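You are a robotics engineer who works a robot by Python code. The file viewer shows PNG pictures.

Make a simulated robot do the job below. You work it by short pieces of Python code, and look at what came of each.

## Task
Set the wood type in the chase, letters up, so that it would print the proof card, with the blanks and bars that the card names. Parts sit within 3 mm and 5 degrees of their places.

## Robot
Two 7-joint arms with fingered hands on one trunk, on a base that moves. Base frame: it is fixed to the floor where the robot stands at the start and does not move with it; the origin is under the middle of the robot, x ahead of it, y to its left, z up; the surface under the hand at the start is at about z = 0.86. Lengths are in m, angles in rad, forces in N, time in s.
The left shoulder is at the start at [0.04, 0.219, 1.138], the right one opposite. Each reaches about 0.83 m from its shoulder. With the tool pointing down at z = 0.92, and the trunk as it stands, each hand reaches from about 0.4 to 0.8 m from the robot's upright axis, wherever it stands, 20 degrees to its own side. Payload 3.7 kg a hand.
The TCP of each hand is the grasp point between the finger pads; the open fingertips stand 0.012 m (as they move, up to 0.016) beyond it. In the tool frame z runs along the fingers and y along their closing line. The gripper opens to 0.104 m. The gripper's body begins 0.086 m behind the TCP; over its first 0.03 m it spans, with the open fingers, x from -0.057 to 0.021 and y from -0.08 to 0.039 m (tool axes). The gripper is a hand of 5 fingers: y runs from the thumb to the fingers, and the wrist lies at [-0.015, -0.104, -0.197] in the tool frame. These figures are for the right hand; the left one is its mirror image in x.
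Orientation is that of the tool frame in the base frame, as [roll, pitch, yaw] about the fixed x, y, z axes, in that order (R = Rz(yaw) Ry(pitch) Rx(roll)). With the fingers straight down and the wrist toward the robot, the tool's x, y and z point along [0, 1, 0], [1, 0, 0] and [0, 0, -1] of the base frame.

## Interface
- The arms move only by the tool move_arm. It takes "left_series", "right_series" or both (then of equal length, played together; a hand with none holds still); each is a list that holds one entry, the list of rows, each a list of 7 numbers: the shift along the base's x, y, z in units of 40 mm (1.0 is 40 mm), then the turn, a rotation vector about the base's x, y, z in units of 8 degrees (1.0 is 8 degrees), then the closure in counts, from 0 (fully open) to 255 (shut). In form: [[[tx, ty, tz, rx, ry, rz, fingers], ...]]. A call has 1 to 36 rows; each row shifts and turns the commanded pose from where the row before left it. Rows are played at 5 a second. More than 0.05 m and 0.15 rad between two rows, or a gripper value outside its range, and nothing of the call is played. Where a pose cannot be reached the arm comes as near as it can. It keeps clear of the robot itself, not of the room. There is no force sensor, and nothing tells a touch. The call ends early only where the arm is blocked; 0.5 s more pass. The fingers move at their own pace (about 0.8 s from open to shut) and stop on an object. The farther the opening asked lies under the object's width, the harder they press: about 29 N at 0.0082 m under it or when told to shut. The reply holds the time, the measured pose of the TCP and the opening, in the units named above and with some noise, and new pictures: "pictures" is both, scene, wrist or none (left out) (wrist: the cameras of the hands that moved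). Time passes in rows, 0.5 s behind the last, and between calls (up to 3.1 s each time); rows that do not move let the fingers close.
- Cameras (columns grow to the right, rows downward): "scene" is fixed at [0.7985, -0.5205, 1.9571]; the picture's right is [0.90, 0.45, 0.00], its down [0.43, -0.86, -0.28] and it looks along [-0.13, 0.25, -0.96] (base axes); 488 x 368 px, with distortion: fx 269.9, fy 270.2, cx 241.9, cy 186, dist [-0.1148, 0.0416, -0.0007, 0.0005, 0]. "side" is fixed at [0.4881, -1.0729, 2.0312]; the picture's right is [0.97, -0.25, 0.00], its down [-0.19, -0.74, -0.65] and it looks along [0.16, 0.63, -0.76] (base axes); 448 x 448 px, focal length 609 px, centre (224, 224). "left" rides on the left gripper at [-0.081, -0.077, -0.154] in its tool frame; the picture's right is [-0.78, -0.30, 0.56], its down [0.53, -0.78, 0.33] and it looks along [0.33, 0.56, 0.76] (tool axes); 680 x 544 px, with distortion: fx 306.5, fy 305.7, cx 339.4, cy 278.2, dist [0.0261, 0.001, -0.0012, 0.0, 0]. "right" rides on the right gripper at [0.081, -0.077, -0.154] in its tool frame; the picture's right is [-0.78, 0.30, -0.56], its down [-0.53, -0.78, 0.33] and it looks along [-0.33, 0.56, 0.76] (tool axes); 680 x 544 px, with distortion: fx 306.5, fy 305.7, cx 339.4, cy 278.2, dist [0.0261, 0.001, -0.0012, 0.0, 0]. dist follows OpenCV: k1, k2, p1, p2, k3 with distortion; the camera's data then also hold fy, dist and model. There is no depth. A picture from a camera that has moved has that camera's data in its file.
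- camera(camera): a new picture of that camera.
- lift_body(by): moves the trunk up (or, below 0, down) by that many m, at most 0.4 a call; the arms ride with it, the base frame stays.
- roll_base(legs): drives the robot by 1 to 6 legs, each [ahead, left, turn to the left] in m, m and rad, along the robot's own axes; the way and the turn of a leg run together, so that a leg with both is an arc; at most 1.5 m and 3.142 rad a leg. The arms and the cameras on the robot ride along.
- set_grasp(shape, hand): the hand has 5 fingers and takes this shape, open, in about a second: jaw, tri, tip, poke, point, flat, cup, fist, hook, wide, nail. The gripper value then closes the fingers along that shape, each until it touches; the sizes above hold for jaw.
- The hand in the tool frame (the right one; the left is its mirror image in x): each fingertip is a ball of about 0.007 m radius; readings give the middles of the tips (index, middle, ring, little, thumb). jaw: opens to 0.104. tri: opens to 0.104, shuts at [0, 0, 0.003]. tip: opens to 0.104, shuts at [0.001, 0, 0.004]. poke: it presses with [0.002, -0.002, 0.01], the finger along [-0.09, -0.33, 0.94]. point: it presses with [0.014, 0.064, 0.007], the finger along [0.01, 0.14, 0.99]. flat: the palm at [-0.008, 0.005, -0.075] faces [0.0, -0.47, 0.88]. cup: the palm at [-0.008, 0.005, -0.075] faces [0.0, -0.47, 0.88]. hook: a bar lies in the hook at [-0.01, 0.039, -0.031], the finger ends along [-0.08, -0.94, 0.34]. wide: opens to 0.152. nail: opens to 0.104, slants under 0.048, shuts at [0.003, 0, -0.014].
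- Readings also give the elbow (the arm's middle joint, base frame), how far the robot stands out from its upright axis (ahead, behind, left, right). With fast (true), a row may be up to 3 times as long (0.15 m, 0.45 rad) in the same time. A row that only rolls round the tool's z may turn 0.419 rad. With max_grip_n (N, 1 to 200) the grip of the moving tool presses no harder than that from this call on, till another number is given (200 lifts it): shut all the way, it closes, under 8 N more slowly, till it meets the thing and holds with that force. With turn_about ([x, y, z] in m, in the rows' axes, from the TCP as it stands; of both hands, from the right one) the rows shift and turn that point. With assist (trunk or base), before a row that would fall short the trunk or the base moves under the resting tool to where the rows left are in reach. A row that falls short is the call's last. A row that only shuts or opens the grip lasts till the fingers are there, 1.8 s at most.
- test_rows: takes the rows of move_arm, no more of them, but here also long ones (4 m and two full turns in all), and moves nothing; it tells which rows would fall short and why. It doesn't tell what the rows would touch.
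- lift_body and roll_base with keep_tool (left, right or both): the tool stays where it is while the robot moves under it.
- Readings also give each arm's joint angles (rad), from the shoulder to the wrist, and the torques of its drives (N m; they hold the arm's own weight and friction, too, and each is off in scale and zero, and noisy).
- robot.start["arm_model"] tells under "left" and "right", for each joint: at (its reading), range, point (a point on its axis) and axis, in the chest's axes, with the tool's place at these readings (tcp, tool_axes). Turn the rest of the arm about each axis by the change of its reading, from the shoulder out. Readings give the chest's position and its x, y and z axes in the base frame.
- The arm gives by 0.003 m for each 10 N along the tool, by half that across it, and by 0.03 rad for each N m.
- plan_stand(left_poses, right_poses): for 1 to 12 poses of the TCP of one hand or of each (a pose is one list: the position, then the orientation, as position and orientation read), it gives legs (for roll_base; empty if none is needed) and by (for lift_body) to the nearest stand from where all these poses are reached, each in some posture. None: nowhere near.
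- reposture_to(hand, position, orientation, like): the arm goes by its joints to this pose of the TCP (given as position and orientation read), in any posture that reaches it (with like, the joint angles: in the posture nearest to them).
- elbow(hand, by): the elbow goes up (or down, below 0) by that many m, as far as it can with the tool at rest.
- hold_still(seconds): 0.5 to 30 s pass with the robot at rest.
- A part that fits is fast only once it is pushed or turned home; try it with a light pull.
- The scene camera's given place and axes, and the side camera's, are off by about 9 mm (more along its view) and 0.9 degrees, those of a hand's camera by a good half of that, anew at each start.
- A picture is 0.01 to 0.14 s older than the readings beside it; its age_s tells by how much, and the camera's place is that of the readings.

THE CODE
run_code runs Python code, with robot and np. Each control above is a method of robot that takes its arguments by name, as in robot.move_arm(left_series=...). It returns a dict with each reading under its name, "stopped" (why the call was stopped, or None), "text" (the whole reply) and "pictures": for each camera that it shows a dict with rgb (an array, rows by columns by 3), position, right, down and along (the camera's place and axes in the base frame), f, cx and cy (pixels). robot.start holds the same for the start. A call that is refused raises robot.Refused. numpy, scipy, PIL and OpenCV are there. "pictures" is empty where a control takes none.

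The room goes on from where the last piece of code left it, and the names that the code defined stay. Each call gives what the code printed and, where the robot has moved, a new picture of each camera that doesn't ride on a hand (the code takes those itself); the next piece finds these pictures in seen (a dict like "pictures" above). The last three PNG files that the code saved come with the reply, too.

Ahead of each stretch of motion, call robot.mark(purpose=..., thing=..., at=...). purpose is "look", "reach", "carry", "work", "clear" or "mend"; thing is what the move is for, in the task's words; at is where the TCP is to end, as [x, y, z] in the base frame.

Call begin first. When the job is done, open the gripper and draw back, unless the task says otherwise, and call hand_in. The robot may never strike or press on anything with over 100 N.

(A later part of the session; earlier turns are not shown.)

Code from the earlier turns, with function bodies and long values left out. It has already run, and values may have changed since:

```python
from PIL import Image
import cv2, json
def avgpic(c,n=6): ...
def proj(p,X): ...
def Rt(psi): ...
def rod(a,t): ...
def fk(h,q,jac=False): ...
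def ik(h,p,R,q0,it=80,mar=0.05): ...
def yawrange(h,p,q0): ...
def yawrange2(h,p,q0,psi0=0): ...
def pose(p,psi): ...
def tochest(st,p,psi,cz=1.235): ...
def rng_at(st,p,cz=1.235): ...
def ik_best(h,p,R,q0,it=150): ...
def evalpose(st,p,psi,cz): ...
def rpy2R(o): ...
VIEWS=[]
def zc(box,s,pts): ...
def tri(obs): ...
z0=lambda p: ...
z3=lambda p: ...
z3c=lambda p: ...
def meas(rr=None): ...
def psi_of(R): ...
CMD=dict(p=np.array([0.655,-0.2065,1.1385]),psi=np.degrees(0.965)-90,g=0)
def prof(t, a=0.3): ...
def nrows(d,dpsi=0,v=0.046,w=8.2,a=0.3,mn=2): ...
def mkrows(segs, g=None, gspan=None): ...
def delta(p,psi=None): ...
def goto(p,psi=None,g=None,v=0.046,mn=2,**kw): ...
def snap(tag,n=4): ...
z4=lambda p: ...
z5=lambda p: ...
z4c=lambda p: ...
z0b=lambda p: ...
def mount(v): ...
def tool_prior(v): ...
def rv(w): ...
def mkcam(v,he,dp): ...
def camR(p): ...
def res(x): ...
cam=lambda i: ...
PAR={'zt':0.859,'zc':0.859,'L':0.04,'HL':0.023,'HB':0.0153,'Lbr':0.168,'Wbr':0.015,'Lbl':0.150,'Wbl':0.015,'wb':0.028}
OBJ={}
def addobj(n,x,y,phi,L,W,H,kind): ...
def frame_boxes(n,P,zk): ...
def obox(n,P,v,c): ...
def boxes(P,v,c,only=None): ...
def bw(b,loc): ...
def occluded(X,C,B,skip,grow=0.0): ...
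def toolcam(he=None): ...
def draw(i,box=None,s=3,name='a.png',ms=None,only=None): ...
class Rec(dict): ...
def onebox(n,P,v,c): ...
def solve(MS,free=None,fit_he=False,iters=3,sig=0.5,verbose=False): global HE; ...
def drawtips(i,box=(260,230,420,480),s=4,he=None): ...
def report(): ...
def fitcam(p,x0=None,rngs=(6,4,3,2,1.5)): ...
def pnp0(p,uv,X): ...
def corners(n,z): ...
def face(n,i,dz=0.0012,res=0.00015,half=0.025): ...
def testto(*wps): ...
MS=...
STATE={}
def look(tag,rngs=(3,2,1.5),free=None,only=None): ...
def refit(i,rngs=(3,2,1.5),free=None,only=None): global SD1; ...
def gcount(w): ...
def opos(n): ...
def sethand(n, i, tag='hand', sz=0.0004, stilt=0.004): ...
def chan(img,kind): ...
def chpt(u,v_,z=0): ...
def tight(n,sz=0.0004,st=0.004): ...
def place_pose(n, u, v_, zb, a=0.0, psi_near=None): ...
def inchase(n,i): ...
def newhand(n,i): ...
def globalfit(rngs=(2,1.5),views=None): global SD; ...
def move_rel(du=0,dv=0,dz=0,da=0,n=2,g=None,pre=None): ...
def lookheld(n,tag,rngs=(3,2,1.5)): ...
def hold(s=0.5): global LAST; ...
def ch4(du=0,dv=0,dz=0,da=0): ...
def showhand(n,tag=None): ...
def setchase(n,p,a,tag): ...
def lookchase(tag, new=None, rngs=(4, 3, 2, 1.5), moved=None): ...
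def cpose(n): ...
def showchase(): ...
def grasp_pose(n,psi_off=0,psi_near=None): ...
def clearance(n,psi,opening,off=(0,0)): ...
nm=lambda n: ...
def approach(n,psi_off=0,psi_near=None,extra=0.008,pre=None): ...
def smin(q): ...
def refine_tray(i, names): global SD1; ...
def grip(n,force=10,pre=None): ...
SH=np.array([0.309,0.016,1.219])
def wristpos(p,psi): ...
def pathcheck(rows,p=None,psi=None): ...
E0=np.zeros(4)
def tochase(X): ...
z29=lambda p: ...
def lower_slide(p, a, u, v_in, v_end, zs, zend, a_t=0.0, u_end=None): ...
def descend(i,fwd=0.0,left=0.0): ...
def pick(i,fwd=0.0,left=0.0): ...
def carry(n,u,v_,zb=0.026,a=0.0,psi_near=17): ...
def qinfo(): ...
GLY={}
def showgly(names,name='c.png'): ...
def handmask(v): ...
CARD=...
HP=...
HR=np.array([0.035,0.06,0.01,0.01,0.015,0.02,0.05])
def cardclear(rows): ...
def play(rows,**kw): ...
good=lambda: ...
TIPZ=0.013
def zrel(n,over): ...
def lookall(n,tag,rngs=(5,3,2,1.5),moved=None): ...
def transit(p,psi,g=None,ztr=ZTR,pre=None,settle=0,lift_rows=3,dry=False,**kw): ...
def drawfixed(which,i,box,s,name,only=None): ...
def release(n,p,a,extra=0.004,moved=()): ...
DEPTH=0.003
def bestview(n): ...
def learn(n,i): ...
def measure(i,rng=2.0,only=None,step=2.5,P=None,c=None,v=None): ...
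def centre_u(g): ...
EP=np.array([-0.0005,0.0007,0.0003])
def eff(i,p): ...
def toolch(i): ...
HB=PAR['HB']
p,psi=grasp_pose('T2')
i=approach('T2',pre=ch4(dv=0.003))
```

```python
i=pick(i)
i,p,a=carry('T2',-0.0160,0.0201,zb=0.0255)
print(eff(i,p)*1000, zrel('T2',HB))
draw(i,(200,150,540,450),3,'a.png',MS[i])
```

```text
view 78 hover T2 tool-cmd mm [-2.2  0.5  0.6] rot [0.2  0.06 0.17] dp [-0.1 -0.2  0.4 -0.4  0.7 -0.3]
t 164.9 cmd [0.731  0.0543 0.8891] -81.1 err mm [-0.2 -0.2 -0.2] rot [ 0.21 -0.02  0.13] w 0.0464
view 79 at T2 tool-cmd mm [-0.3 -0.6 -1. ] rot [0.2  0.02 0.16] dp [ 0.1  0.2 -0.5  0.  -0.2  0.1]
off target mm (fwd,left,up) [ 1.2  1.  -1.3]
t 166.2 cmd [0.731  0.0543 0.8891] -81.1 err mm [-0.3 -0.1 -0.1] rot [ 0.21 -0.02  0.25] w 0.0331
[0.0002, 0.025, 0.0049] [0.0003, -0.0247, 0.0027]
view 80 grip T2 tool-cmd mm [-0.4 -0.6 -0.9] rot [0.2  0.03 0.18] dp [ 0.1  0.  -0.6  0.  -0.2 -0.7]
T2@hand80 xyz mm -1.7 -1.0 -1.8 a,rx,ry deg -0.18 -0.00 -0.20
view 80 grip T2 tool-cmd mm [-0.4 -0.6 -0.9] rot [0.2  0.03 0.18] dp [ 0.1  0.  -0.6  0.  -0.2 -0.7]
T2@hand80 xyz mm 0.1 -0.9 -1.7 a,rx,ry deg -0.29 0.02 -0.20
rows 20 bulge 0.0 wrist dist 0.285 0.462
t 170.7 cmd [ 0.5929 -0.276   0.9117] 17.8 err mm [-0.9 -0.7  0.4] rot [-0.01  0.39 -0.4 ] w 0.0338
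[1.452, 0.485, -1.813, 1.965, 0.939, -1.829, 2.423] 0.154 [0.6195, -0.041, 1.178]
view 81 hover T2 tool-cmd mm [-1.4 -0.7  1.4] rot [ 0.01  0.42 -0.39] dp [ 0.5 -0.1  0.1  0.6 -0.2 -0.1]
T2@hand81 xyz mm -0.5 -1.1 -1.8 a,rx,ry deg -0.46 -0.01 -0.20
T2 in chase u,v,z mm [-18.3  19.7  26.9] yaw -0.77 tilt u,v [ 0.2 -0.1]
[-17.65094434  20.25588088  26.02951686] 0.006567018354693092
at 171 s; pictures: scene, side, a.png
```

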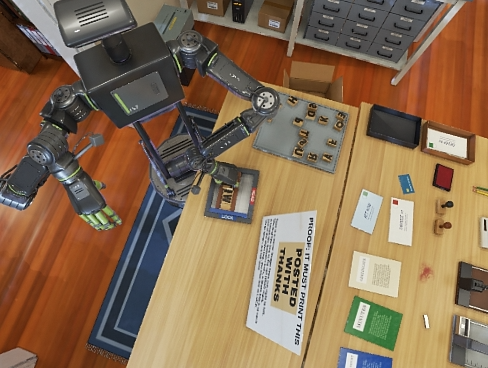

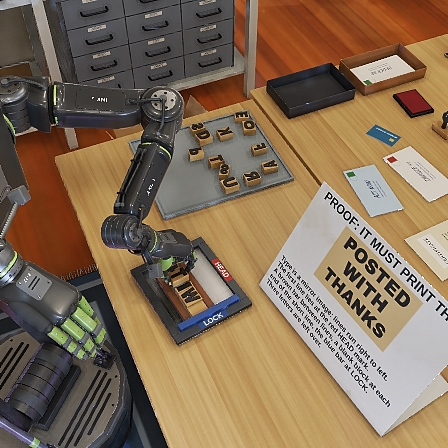

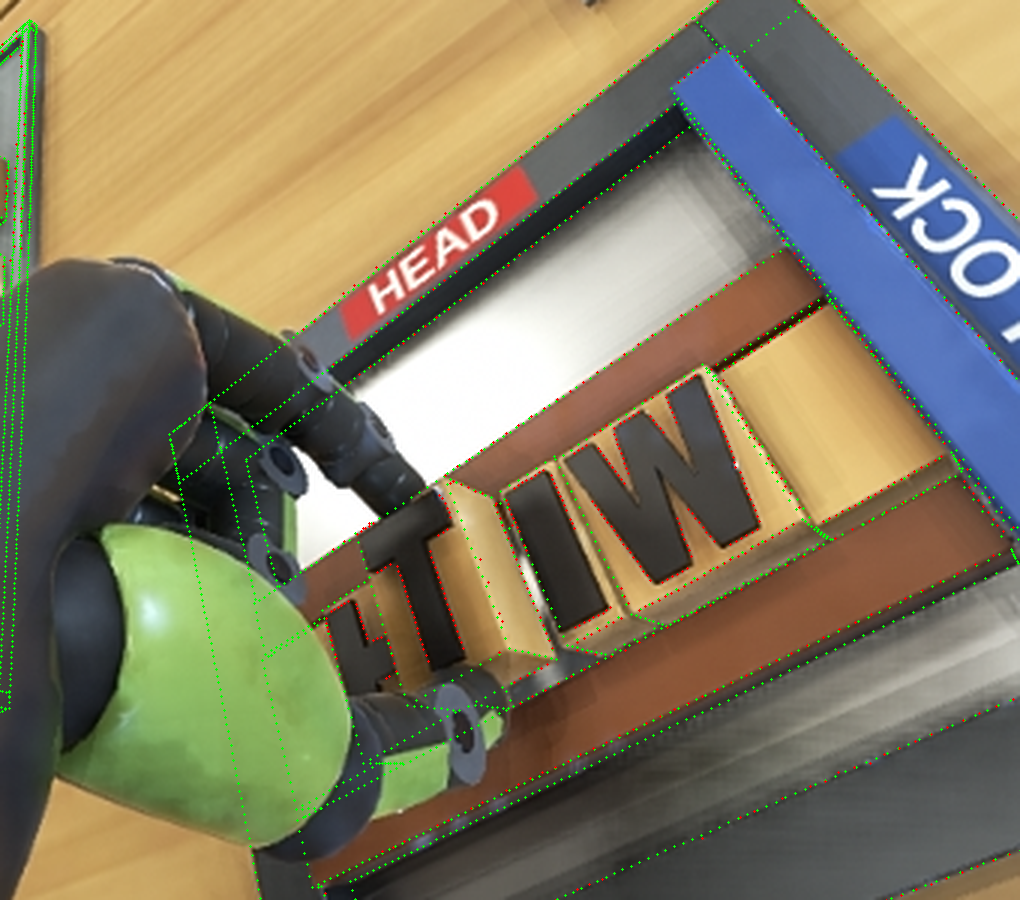

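```python
pe=eff(i,p)
play(mkrows([(ch4(-0.0163-pe[0],0.0201-pe[1],0.0218-pe[2],0-a),0,3)]))
i,p,a=lookall('T2','mouth T2',rngs=(3,2,1.5),moved=['I','H1','W'])
draw(i,(260,250,440,410),5,'a.png',MS[i])
```

```text
t 172.1 cmd [ 0.5942 -0.2757  0.9074] 18.6 err mm [-0.4  0.9  1.2] rot [-0.32  0.23 -0.08] w 0.0338
view 82 mouth T2 tool-cmd mm [0.  0.8 0.9] rot [-0.35  0.21 -0.13] dp [ 0.1  0.1 -0.  -0.   0.4 -0.4]
T2@hand82 xyz mm -0.5 -1.0 -1.8 a,rx,ry deg -0.49 -0.01 -0.21
  blue u -1.0 v -85.7 a -90.0  sd 0.00 0.00 0.0
  b2   u -15.8 v 79.6 a 0.0  sd 0.00 0.00 0.0
  b1   u -16.3 v -63.5 a 0.7  sd 0.00 0.00 0.0
  H1   u -16.1 v 49.8 a -0.4  sd 0.30 0.54 2.3
  W    u -15.6 v -29.1 a 0.5  sd 0.10 0.10 0.3
  br1  u 12.9 v 7.2 a 0.0  sd 0.00 0.00 0.0
  br2  u -47.0 v 9.2 a -0.7  sd 0.00 0.00 0.0
  I    u -14.9 v -0.1 a -1.1  sd 0.16 0.11 0.5
T2 in chase u,v,z mm [-15.   20.4  22.1] yaw 0.23 tilt u,v [0.1 0.3]
at 172 s; pictures: scene, side, a.png
```

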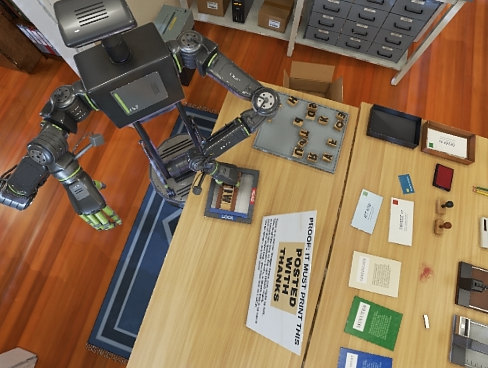

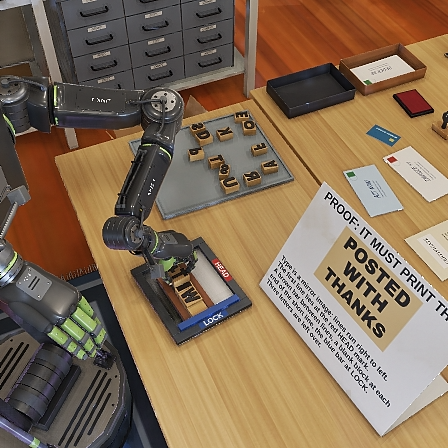

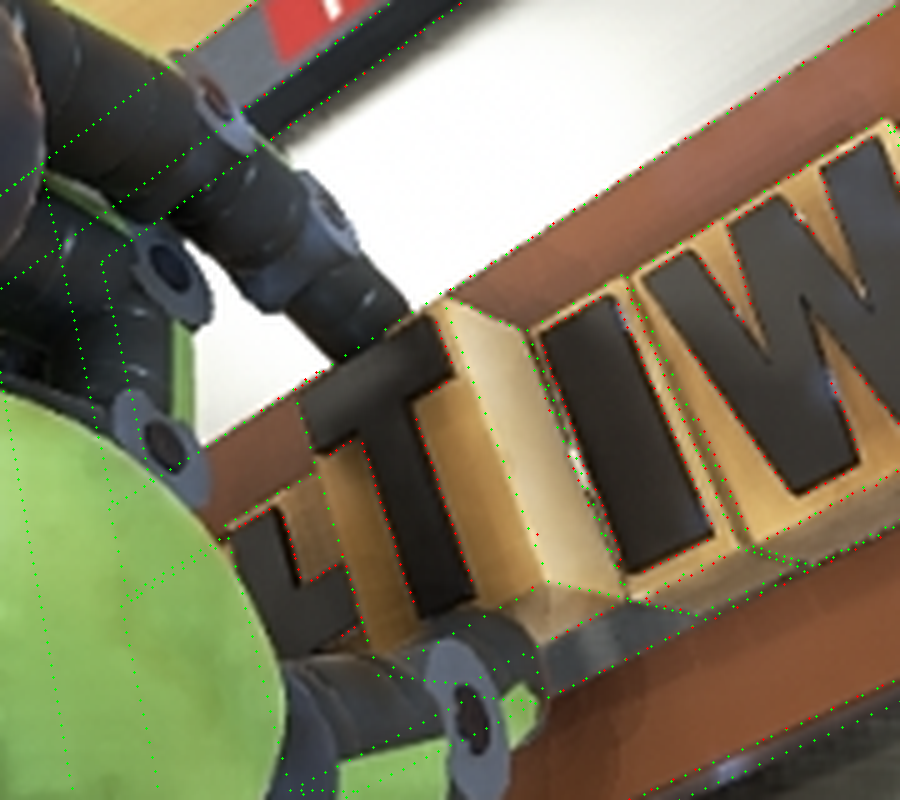

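```python
def orthoch(i,u0,u1,v0,v1,z,res=0.0001):
    c=cam(i); us=np.arange(u1,u0,-res); vs=np.arange(v1,v0,-res); U,V_=np.meshgrid(us,vs,indexing='ij')
    Rc=rod(np.array([0,0,1.]),PAR['ch.a']); X=chpt(0,0,0)+np.stack([U,V_,np.full_like(U,z)],-1)@Rc.T
    uv=proj(c,X).astype(np.float32); im=np.ascontiguousarray(cv2.remap(VIEWS[i]['rgb'],uv[...,0],uv[...,1],cv2.INTER_CUBIC))
    for v_ in np.arange(np.ceil(v0/0.005)*0.005,v1,0.005):
        cc=int(round((v1-v_)/res)); cv2.line(im,(cc,0),(cc,14),(255,255,255),1); cv2.putText(im,'%d'%round(v_*1000),(cc-10,28),0,0.4,(0,255,255),1)
    for u_ in np.arange(np.ceil(u0/0.005)*0.005,u1,0.005):
        r=int(round((u1-u_)/res)); cv2.line(im,(0,r),(14,r),(255,255,255),1); cv2.putText(im,'%d'%round(u_*1000),(16,r+4),0,0.4,(0,255,255),1)
    return im
Image.fromarray(np.vstack([orthoch(j,-0.042,0.008,-0.06,0.06,0.0198) for j in (77,81,82)])).save('a.png')
uh=rod(np.array([0,0,1.]),PAR['ch.a'])@[1,0,0]
print(robot.test_rows(left_series=[[[0,0,0,*(uh*5/8),255.]]*2])['text'][:400])
print([ (j['range']) for j in robot.start['arm_model']['left']['joints']] if 'joints' in robot.start['arm_model']['left'] else robot.start['arm_model']['left']); qinfo()
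```

```text
every row is in reach
left fingertips at the last pose, as now bent (base frame): [[0.617, -0.268, 0.904], [0.592, -0.277, 0.967], [0.585, -0.265, 0.977], [0.581, -0.254, 0.984], [0.57, -0.283, 0.905]]
{'at': [1.21911, 0.91333, -0.699, 2.1485, 1.09921, -1.84342, 0.91228], 'range': [[-1.15192, 2.96706], [-0.40143, 2.56563], [-2.56563, 2.56563], [0.03491, 2.51327], [-2.86234, 2.86234], [-2.00713, 2.00713], [-3.00197, 3.00197]], 'point': [[0.038, 0.1505, -0.0053], [0.038, 0.219, -0.0053], [0.0926, 0.2943, -0.0252], [0.2349, 0.4622, -0.0609], [0.2814, 0.3998, -0.005], [0.3426, 0.2482, 0.1086], [0.3758, 0.2482, 0.0648]], 'axis': [[0.0, -1.0, -0.0001], [0.3429, -0.0001, 0.9394], [-0.574, -0.7916, 0.2094], [0.3486, -0.4677, -0.8123], [-0.3072, 0.7618, -0.5704], [-0.6305, -0.6119, -0.4776], [-0.6038, -0.0001, 0.7971]], 'slides': [False, False, False, False, False, False, False], 'tcp': [0.4475, 0.2332, -0.0884], 'tool_axes': [[-0.0001, 1.0, 0.0001], [1.0, 0.0001, 0.0025], [0.0025, 0.0001, -1.0]]}
[1.44, 0.49, -1.815, 1.957, 0.927, -1.826, 2.435] 0.154 [0.6197, -0.0419, 1.1744]
at 172 s; pictures: scene, side, a.png
```

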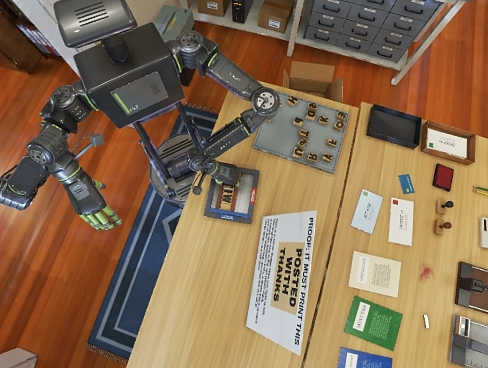

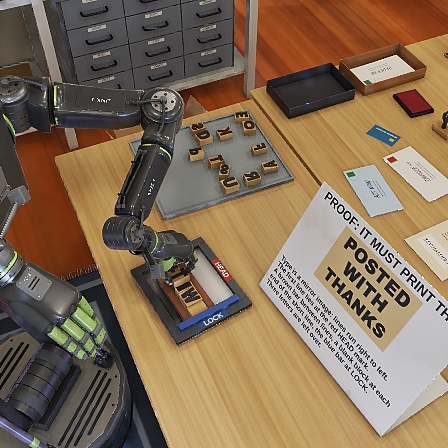

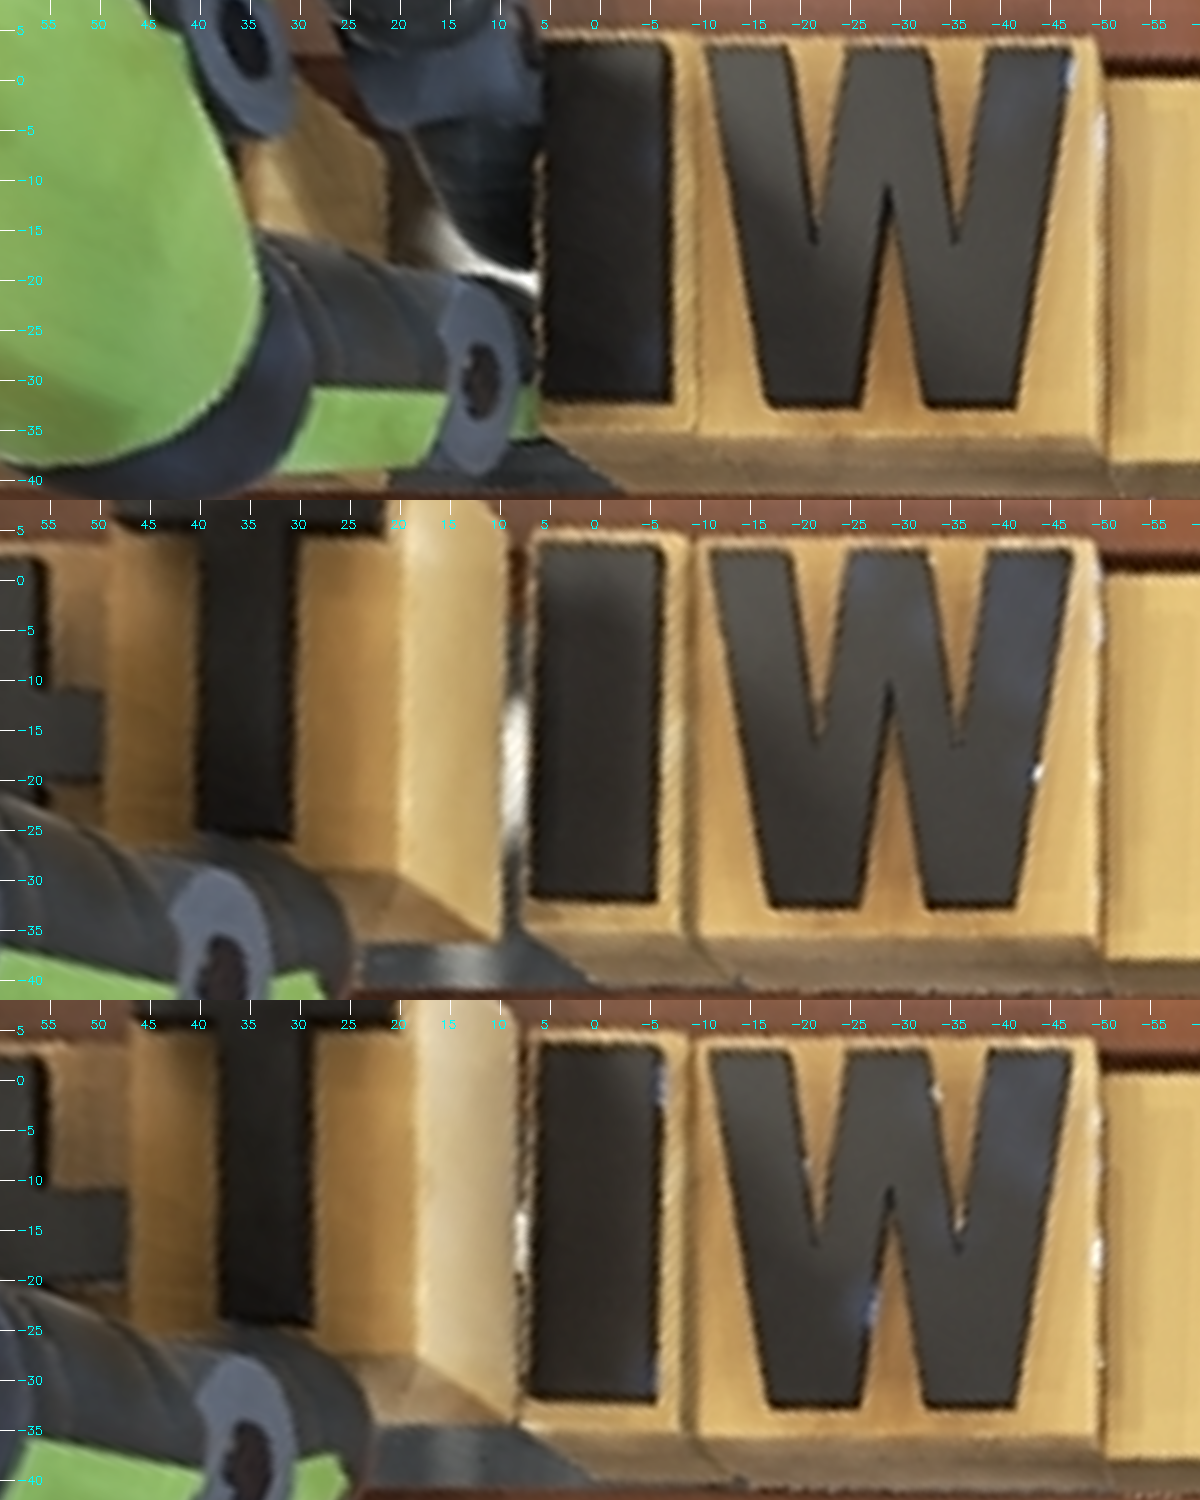

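```python
def tiltrows(n,cur,wps):
    # cur, wps: (u, v of right lower edge, z of that edge, tilt about u in deg, rows); returns rows
    k=n+'@'+STATE[n]; w=PAR[OBJ[n]['W']]; H=PAR[OBJ[n]['H']]; Rc=rod(np.array([0,0,1.]),PAR['ch.a']); uh=Rc@[1,0,0]
    off=np.array([0,w/2-PAR[k+'.y'],H-PAR[k+'.z']])
    f=lambda q: Rc@(np.array(q[:3])+rod(np.array([1.,0,0]),np.radians(q[3]))@off)
    rows=[]; q0=np.array(cur[:4],float)
    for wp in wps:
        q1=np.array(wp[:4],float); m=wp[4]
        for s in range(m):
            qa=q0+(q1-q0)*s/m; qb=q0+(q1-q0)*(s+1)/m
            rows.append([*map(float,(f(qb)-f(qa))/0.04),*map(float,uh*(qb[3]-qa[3])/8),float(CMD['g'])])
        q0=q1
    return rows
cur=(p[0],p[1]-PAR['wT']/2,p[2],-0.3)
rows=tiltrows('T2',cur,[(-0.0160,0.0097,0.0212,5,2),(-0.0162,0.0097,0.0195,9.7,2),(-0.0162,0.0097,0.0173,9.7,1)])
print(np.round(rows,3))
play(rows)
i,p,a=lookall('T2','tilt T2',rngs=(3,2,1.5),moved=['I'])
def edges(n,i):
    b=obox(n,PAR,VIEWS[i],cam(i)); Rc=rod(np.array([0,0,1.]),PAR['ch.a'])
    for nme,sg in(('right',-1),('left',1)):
        print(nme,[((Rc.T@(b[0]+b[1]@[e*b[2][0]/2,sg*b[2][1]/2,0]-chpt(0,0,0)))*1000).round(1) for e in(1,-1)])
edges('T2',i); draw(i,(260,250,440,410),5,'a.png',MS[i])
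```

```text
[[-1.20e-02 -3.00e-03  5.00e-03  3.15e-01  1.01e-01  0.00e+00  2.55e+02]
 [-1.20e-02 -3.00e-03  4.00e-03  3.15e-01  1.01e-01  0.00e+00  2.55e+02]
 [ 5.00e-03 -2.30e-02 -9.00e-03  2.80e-01  9.00e-02  0.00e+00  2.55e+02]
 [ 5.00e-03 -2.40e-02 -1.00e-02  2.80e-01  9.00e-02  0.00e+00  2.55e+02]
 [ 0.00e+00  0.00e+00 -5.50e-02  0.00e+00  0.00e+00  0.00e+00  2.55e+02]]
t 173.6 cmd [ 0.5936 -0.2778  0.9048] 18.6 err mm [-0.8  0.7  0.4] rot [ 9.44  3.2  -0.19] w 0.0329
view 83 tilt T2 tool-cmd mm [-0.   0.5  0.1] rot [ 9.43  3.24 -0.08] dp [ 0.3  0.2 -0.3  1.  -0.1  0.5]
T2@hand83 xyz mm -0.5 -1.2 -1.8 a,rx,ry deg 1.08 0.03 -0.20
  blue u -1.0 v -85.7 a -90.0  sd 0.00 0.00 0.0
  b2   u -15.8 v 79.6 a 0.0  sd 0.00 0.00 0.0
  b1   u -16.3 v -63.5 a 0.7  sd 0.00 0.00 0.0
  H1   u -16.1 v 49.8 a -0.4  sd 0.00 0.00 0.0
  W    u -15.6 v -29.1 a 0.5  sd 0.00 0.00 0.0
  br1  u 12.9 v 7.2 a 0.0  sd 0.00 0.00 0.0
  br2  u -47.0 v 9.2 a -0.7  sd 0.00 0.00 0.0
  I    u -14.9 v -0.2 a -0.8  sd 0.16 0.13 0.7
T2 in chase u,v,z mm [-16.4  22.   18.9] yaw 1.8 tilt u,v [ 0.  -9.9]
right [array([ 4. , 10. , 16.7]), array([-35.9,   8.8,  16.5])]
left [array([ 3.1, 35.3, 21.2]), array([-36.7,  34. ,  21. ])]
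at 174 s; pictures: scene, side, a.png
```

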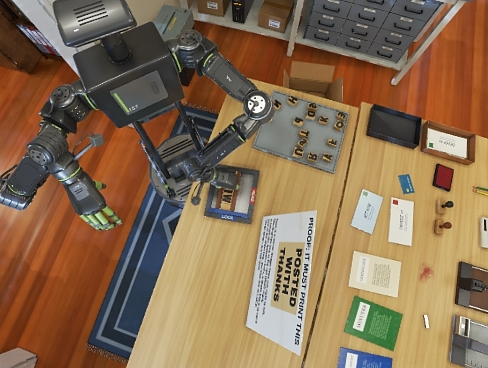

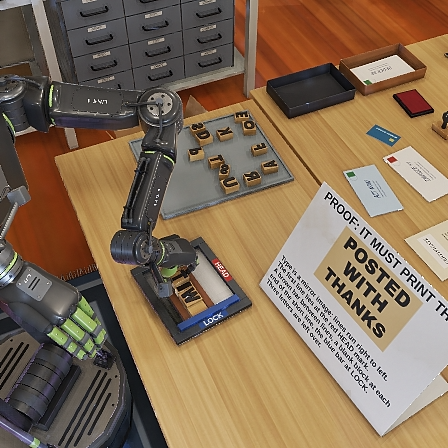

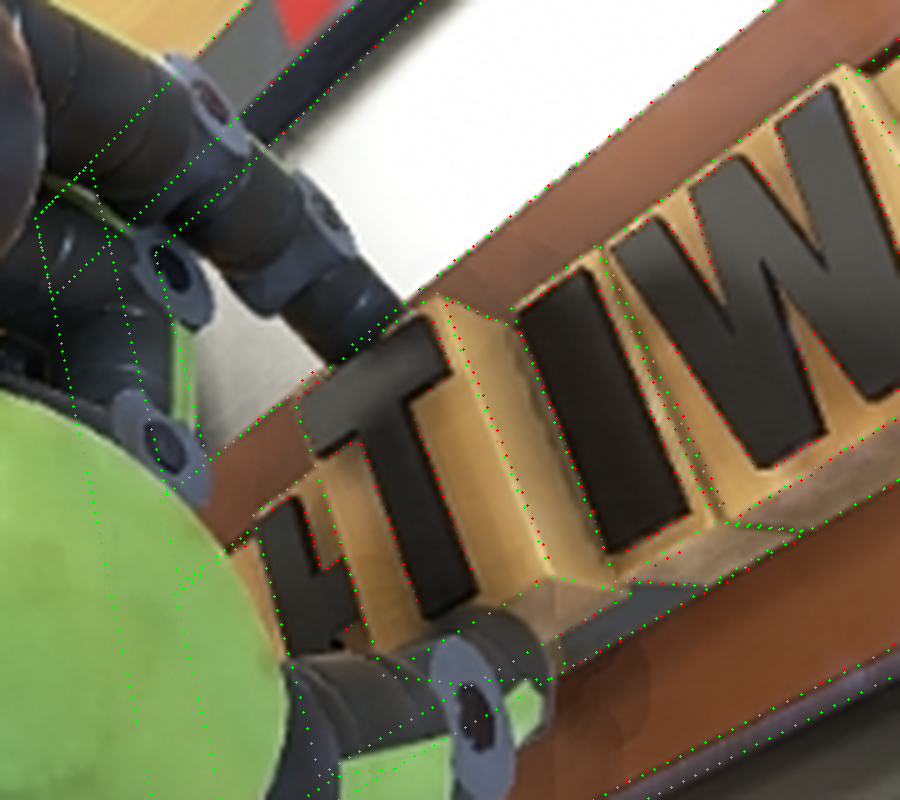

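```python
play(tiltrows('T2',(-0.0164,0.0094,0.0166,10),[(-0.0163,0.0068,0.0168,10,2)]))
i,p,a=lookall('T2','push T2',rngs=(3,2,1.5),moved=['I','W'])
edges('T2',i); draw(i,(260,250,440,410),5,'a.png',MS[i])
```

```text
t 174.3 cmd [ 0.5945 -0.2803  0.905 ] 18.6 err mm [-0.1  0.3 -0.5] rot [ 9.44  3.2  -0.19] w 0.0329
view 84 push T2 tool-cmd mm [-0.4  1.1 -0.4] rot [ 9.43  3.27 -0.11] dp [-0.1  0.4 -0.7  0.8 -0.1  1. ]
T2@hand84 xyz mm -0.5 -1.2 -1.8 a,rx,ry deg 0.75 0.02 -0.20
  blue u -1.0 v -85.7 a -90.0  sd 0.00 0.00 0.0
  b2   u -15.8 v 79.6 a 0.0  sd 0.00 0.00 0.0
  b1   u -16.3 v -63.5 a 0.7  sd 0.00 0.00 0.0
  H1   u -16.1 v 49.8 a -0.4  sd 0.00 0.00 0.0
  W    u -15.7 v -29.1 a 0.5  sd 0.11 0.10 0.3
  br1  u 12.9 v 7.2 a 0.0  sd 0.00 0.00 0.0
  br2  u -47.0 v 9.2 a -0.7  sd 0.00 0.00 0.0
  I    u -15.0 v -0.9 a 1.2  sd 0.16 0.14 0.7
T2 in chase u,v,z mm [-16.4  20.1  18.5] yaw 1.46 tilt u,v [ 0.  -9.9]
right [array([ 3.8,  8. , 16.3]), array([-36. ,   7. ,  16.2])]
left [array([ 3.1, 33.3, 20.8]), array([-36.7,  32.2,  20.6])]
at 174 s; pictures: scene, side, a.png
```

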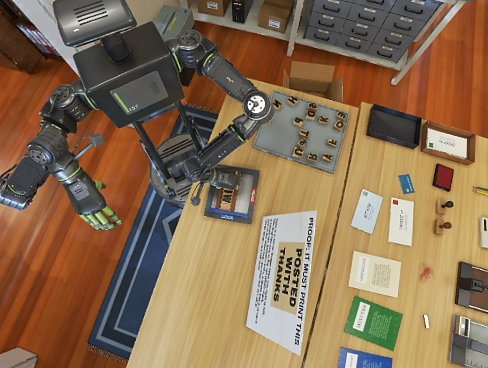

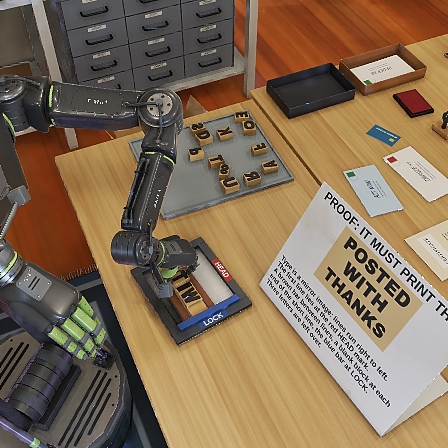

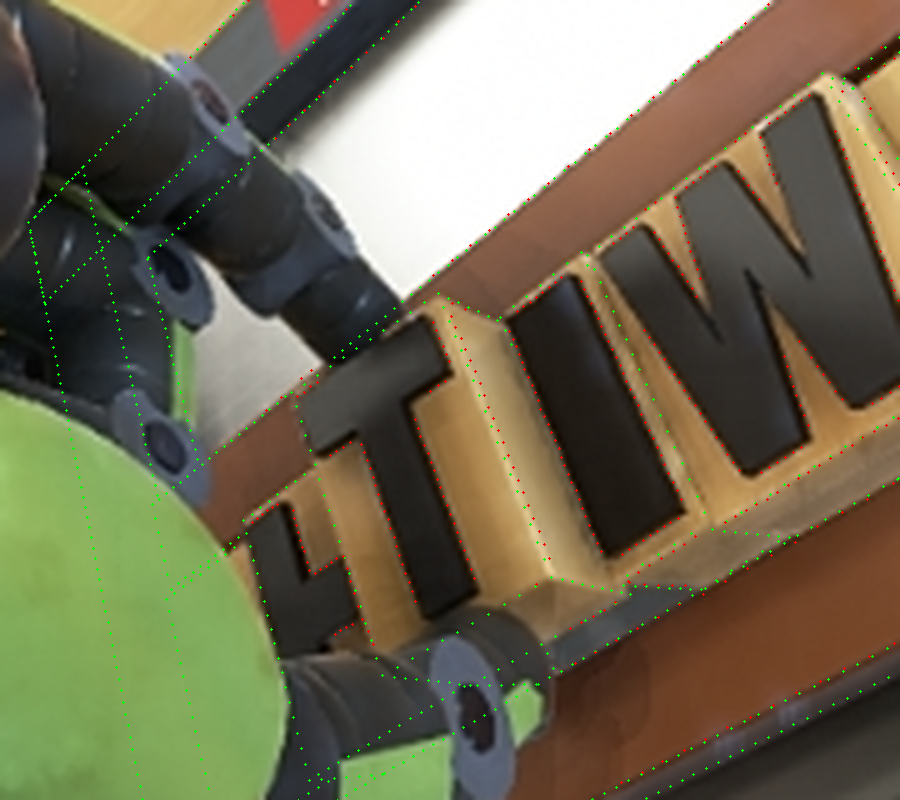

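```python
rows=tiltrows('T2',(-0.0164,0.0075,0.01625,10),[(-0.0163,0.0069,0.0155,9,1),(-0.0163,0.0070,0.0130,4.5,2),(-0.0163,0.0071,0.0105,0,2)])
rows+=mkrows([(ch4(dz=0.0070-0.0105,da=-0.8),0,2)])
play(rows)
i,p,a=lookall('T2','down T2',rngs=(3,2,1.5),moved=['I','W','H1'])
edges('T2',i); draw(i,(260,250,440,410),5,'a.png',MS[i]); print(toolch(i)[2]-TIPZ)
```

```text
t 176.0 cmd [ 0.5935 -0.2769  0.8936] 17.8 err mm [-2.4 -0.3  0.1] rot [0.24 0.17 0.09] w 0.0323
view 85 down T2 tool-cmd mm [-2.1  0.5  0.3] rot [0.21 0.2  0.08] dp [ 0.1  0.4 -0.1  0.1  0.4 -0.3]
T2@hand85 xyz mm -0.2 -0.7 -1.7 a,rx,ry deg -0.43 0.03 -0.21
  blue u -1.0 v -85.7 a -90.0  sd 0.00 0.00 0.0
  b2   u -15.8 v 79.6 a 0.0  sd 0.00 0.00 0.0
  b1   u -16.3 v -63.5 a 0.7  sd 0.00 0.00 0.0
  H1   u -16.1 v 50.2 a 1.1  sd 0.24 0.25 1.1
  W    u -15.7 v -29.1 a 0.5  sd 0.10 0.10 0.3
  br1  u 12.9 v 7.2 a 0.0  sd 0.00 0.00 0.0
  br2  u -47.0 v 9.2 a -0.7  sd 0.00 0.00 0.0
  I    u -15.0 v -1.2 a 0.2  sd 0.17 0.12 0.6
T2 in chase u,v,z mm [-17.9  20.4   7.8] yaw -0.29 tilt u,v [-0.1 -0.3]
right [array([2. , 7.5, 7.8]), array([-37.9,   7.7,   7.7])]
left [array([ 2.1, 33.2,  7.9]), array([-37.7,  33.4,   7.8])]
0.016372709077414185
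at 176 s; pictures: scene, side, a.png
```

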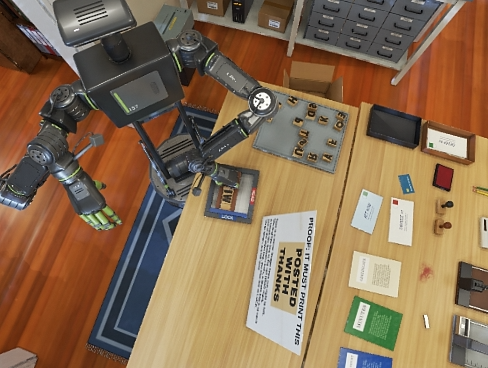

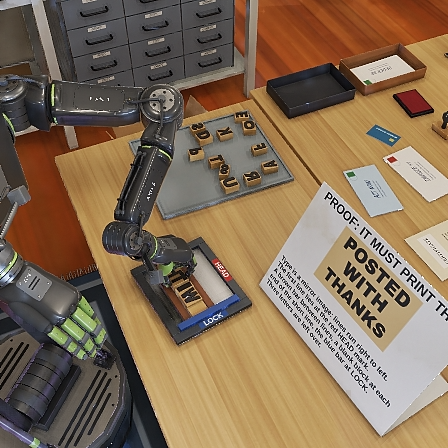

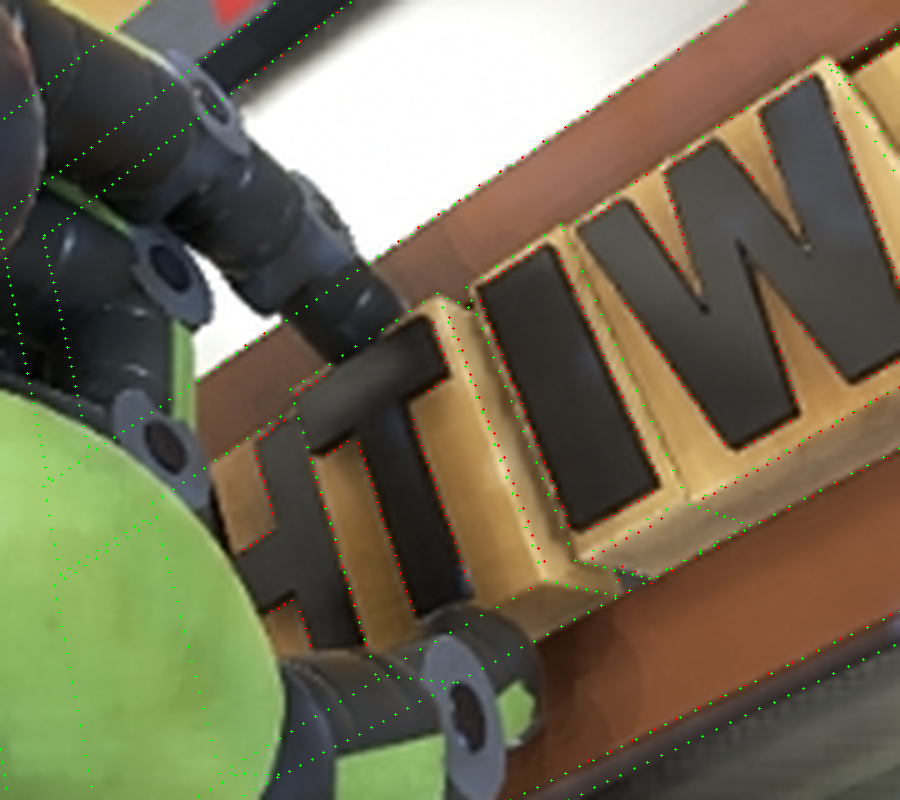

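```python
play(mkrows([(ch4(du=0.0005,dz=-0.0010),0,1)]))
i=release('T2',np.array([-0.0168,0.0204]),0,moved=['I'])
draw(i,(260,250,440,410),5,'a.png',MS[i])
```

```text
t 176.6 cmd [ 0.594  -0.2767  0.8926] 17.8 err mm [-1.8 -0.  -0.2] rot [0.24 0.17 0.09] w 0.0323
t 177.9 cmd [ 0.594  -0.2767  0.8926] 17.8 err mm [-2.  -0.3 -0.3] rot [0.14 0.14 0.09] w 0.0415
view 86 rel T2 tool-cmd mm [-1.9  0.4  0.9] rot [0.19 0.17 0.08] dp [-0.5 -0.1  0.3  0.4  0.6  0.4]
  blue u -1.0 v -85.7 a -90.0  sd 0.00 0.00 0.0
  b2   u -15.8 v 79.6 a 0.0  sd 0.00 0.00 0.0
  b1   u -16.3 v -63.5 a 0.7  sd 0.00 0.00 0.0
  H1   u -16.1 v 50.2 a 1.1  sd 0.00 0.00 0.0
  W    u -15.7 v -29.1 a 0.5  sd 0.00 0.00 0.0
  br1  u 12.9 v 7.2 a 0.0  sd 0.00 0.00 0.0
  br2  u -47.0 v 9.2 a -0.7  sd 0.00 0.00 0.0
  I    u -15.0 v -1.2 a 0.3  sd 0.17 0.11 0.5
  T2   u -16.9 v 20.3 a -0.6  sd 0.15 0.13 0.6
at 178 s; pictures: scene, side, a.png
```

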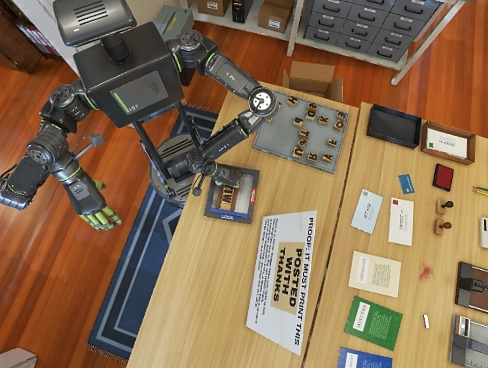

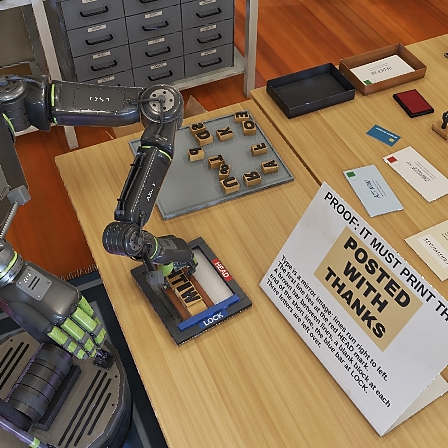

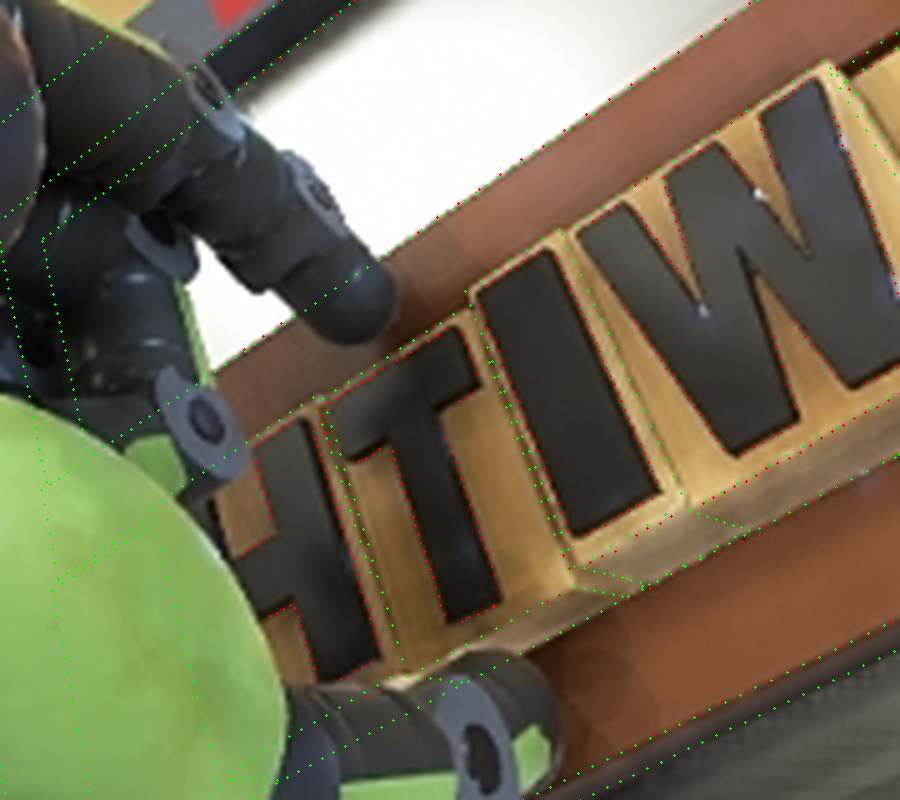

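```python
for n,po,pn in(('O',90,None),('P',0,-178),('S1',0,None),('D',270,103),('T1',0,None),('E',0,None)):
    p,psi=grasp_pose(n,po,pn); w=PAR[OBJ[n]['L' if po%180==0 else 'W']]
    print(n,p.round(3),round(psi,1),'wrist',np.linalg.norm(wristpos(p,psi)-SH).round(3),np.linalg.norm(wristpos(p+[0,0,0.043],psi)-SH).round(3),end=' '); clearance(n,psi,w+0.008)
for u,v_,psi in((0.055,-0.030,-72),(0.055,0.077,-72),(0.055,-0.064,18)):
    q=chpt(u,v_,0.023); print(q.round(3),psi,np.linalg.norm(wristpos(q,psi)-SH).round(3), np.linalg.norm((q+HP@Rt(psi).T)[:,None]-CARD[None],axis=2).min(1).__sub__(HR).min().round(3))
im=np.full((900,900,3),255,np.uint8)
f=lambda q:(int((0.32-q[1])*2400),int((0.95-q[0])*2400))
for n in OBJ:
    if STATE.get(n,'tray')=='tray' and n+'.x' in PAR and OBJ[n].get('kind')=='wood':
        b=obox(n,PAR,{},None); pts=np.array([f(bw(b,np.array([sx,sy,1.]))) for sx,sy in((-.5,-.5),(.5,-.5),(.5,.5),(-.5,.5))])
        cv2.polylines(im,[pts],True,(0,0,0),1); cv2.line(im,tuple(map(int,pts[1])),tuple(map(int,pts[2])),(255,0,0),3); cv2.putText(im,n,f(b[0]+[-0.003,0.005,0]),0,0.6,(0,0,255),2)
Image.fromarray(im).save('a.png')
```

```text
O [0.896 0.203 0.889] -8.4 wrist 0.548 0.539 finger clearance (index, thumb): ['E 35.6', 'K 20.7']
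P [0.723 0.133 0.889] -177.8 wrist 0.546 0.537 finger clearance (index, thumb): ['T1 57.9', 'T1 26.0']
S1 [0.751 0.233 0.889] 10.1 wrist 0.42 0.409 finger clearance (index, thumb): ['D 19.1', 'D 21.9']
D [0.759 0.193 0.889] 103.2 wrist 0.484 0.474 finger clearance (index, thumb): ['S1 -5.6', 'P 21.9']
T1 [0.771 0.09  0.889] 6.4 wrist 0.389 0.376 finger clearance (index, thumb): ['S2 24.7', 'P 26.8']
E [0.886 0.251 0.889] -9.2 wrist 0.562 0.554 finger clearance (index, thumb): ['O 19.1', 'O 33.3']
[ 0.676 -0.303  0.888] -72 0.432 0.072
[ 0.644 -0.201  0.888] -72 0.362 0.118
[ 0.687 -0.335  0.888] 18 0.479 0.026
at 178 s; pictures: a.png
```

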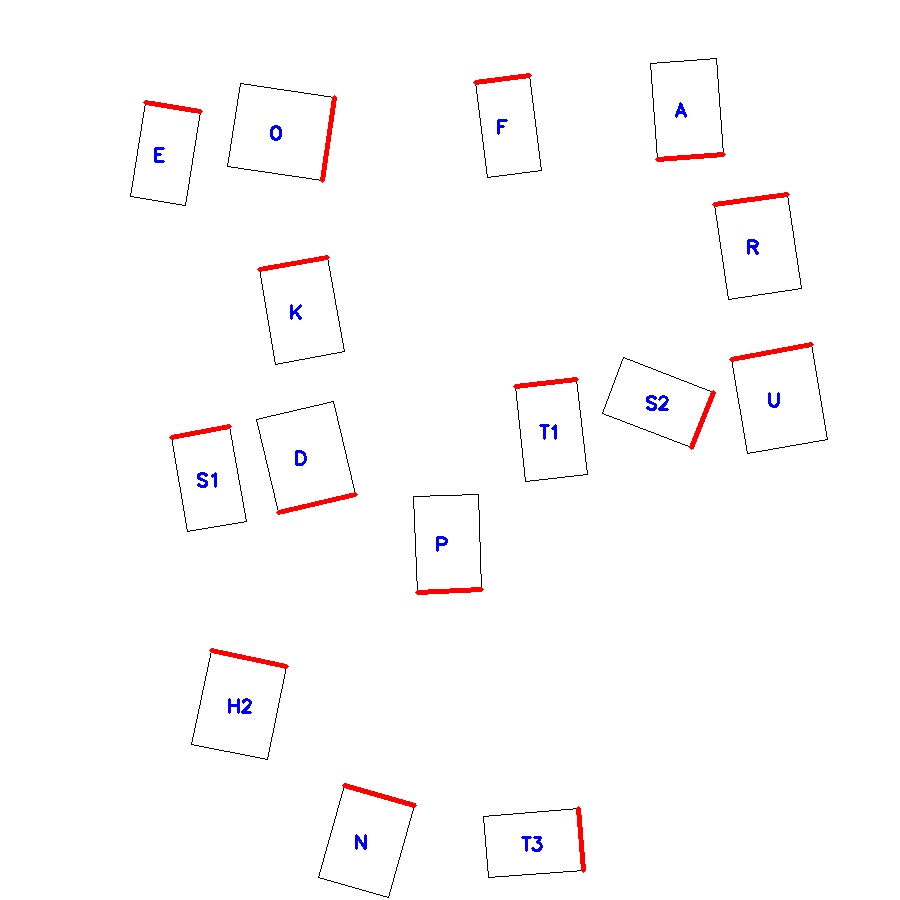

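```python
i=approach('O',psi_off=90); qinfo()
draw(i,(170,130,510,430),3,'a.png',MS[i])
```

```text
finger clearance (index, thumb): ['E 35.6', 'K 20.7']
rows 21 bulge 0.0 wrist dist 0.324 0.544
t 183.1 cmd [0.8955 0.2027 0.908 ] -8.4 err mm [-0.6  0.2  0.8] rot [ 0.02  0.15 -0.05] w 0.0415
view 87 hover O tool-cmd mm [-0.8  0.6  0.6] rot [-0.12  0.19 -0.12] dp [-0.2 -0.4 -0.6 -0.4  0.1 -0.2]
[1.55, 1.503, -2.004, 1.086, 1.801, -0.527, -0.009] 0.044 [0.5206, 0.2523, 1.2106]
at 183 s; pictures: scene, side, a.png
```

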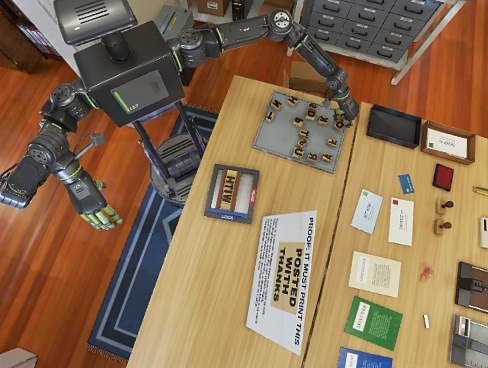

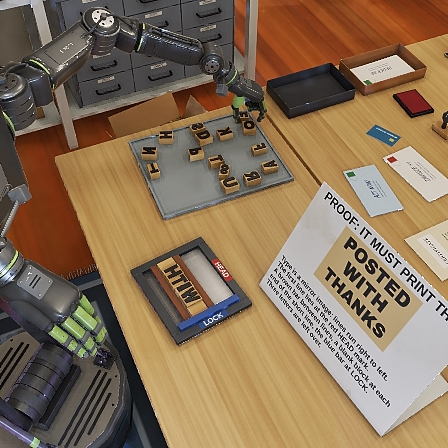

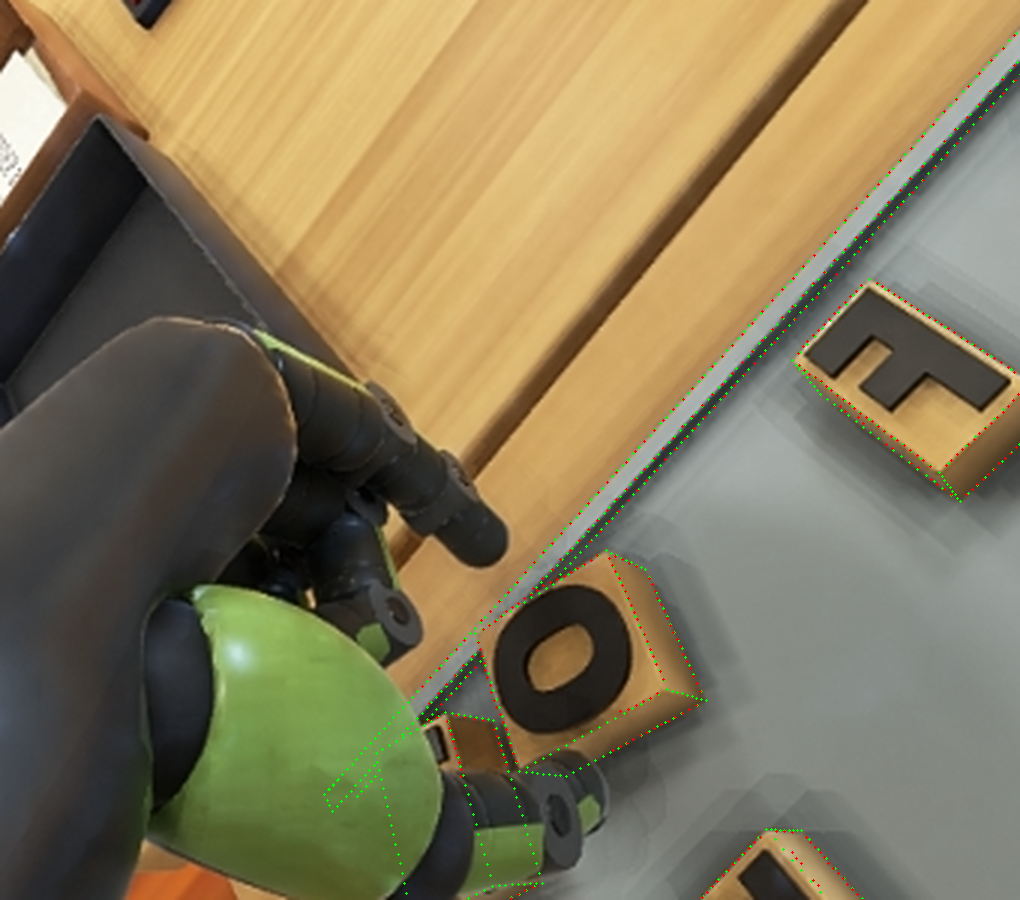

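```python
i=pick(i)
i,p,a=carry('O',0.0545,-0.0300,zb=0.022,a=180,psi_near=-72)
print(eff(i,p)*1000)
draw(i,(170,130,510,430),3,'a.png',MS[i])
```

```text
view 87 hover O tool-cmd mm [-0.8  0.6  0.6] rot [-0.12  0.19 -0.12] dp [-0.2 -0.4 -0.6 -0.4  0.1 -0.2]
t 184.2 cmd [0.8961 0.2023 0.8892] -8.4 err mm [-1.1  0.4 -0.6] rot [-0.09  0.16  0.06] w 0.0415
view 88 at O tool-cmd mm [-1.1  0.2  0.6] rot [-0.13  0.22 -0.02] dp [-0.1 -0.1  1.1 -0.4  0.4 -1.5]
off target mm (fwd,left,up) [-0.5 -0.3  0.3]
t 185.5 cmd [0.8961 0.2023 0.8892] -8.4 err mm [-1.2  0.6 -0.4] rot [-0.09  0.16  0.06] w 0.0291
[-0.0002, 0.0209, 0.0037] [0.0004, -0.0231, 0.0032]
view 89 grip O tool-cmd mm [-1.2  0.3  0.7] rot [-0.12  0.2  -0.01] dp [-0.2 -0.1  1.  -0.3  0.2 -1.5]
O@hand89 xyz mm 0.1 0.3 -3.4 a,rx,ry deg -89.99 0.14 -0.18
view 89 grip O tool-cmd mm [-1.2  0.3  0.7] rot [-0.11  0.19 -0.01] dp [-0.2 -0.2  1.  -0.2  0.1 -1.5]
O@hand89 xyz mm -0.2 0.7 -3.3 a,rx,ry deg -90.38 0.21 -0.18
rows 21 bulge 0.0 wrist dist 0.399 0.547
t 191.1 cmd [ 0.675  -0.3034  0.9098] -72.1 err mm [-0.2  0.7 -0.6] rot [0.41 0.13 0.19] w 0.0002
[1.538, 0.846, -1.911, 1.744, 1.199, -0.611, 0.449] 0.064 [0.621, 0.0735, 1.205]
view 90 hover O tool-cmd mm [-1.   0.1  0.6] rot [0.27 0.16 0.1 ] dp [-0.3 -0.3  0.9 -2.2  0.4 -1.1]
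O@hand90 xyz mm -1.7 8.2 -3.4 a,rx,ry deg -93.52 0.14 -0.18
O in chase u,v,z mm [ 61.  -27.9  22.5] yaw 176.7 tilt u,v [-0.1 -0.1]
[ 61.29795819 -27.75081231  22.27257419]
at 193 s; pictures: scene, side, a.png
```

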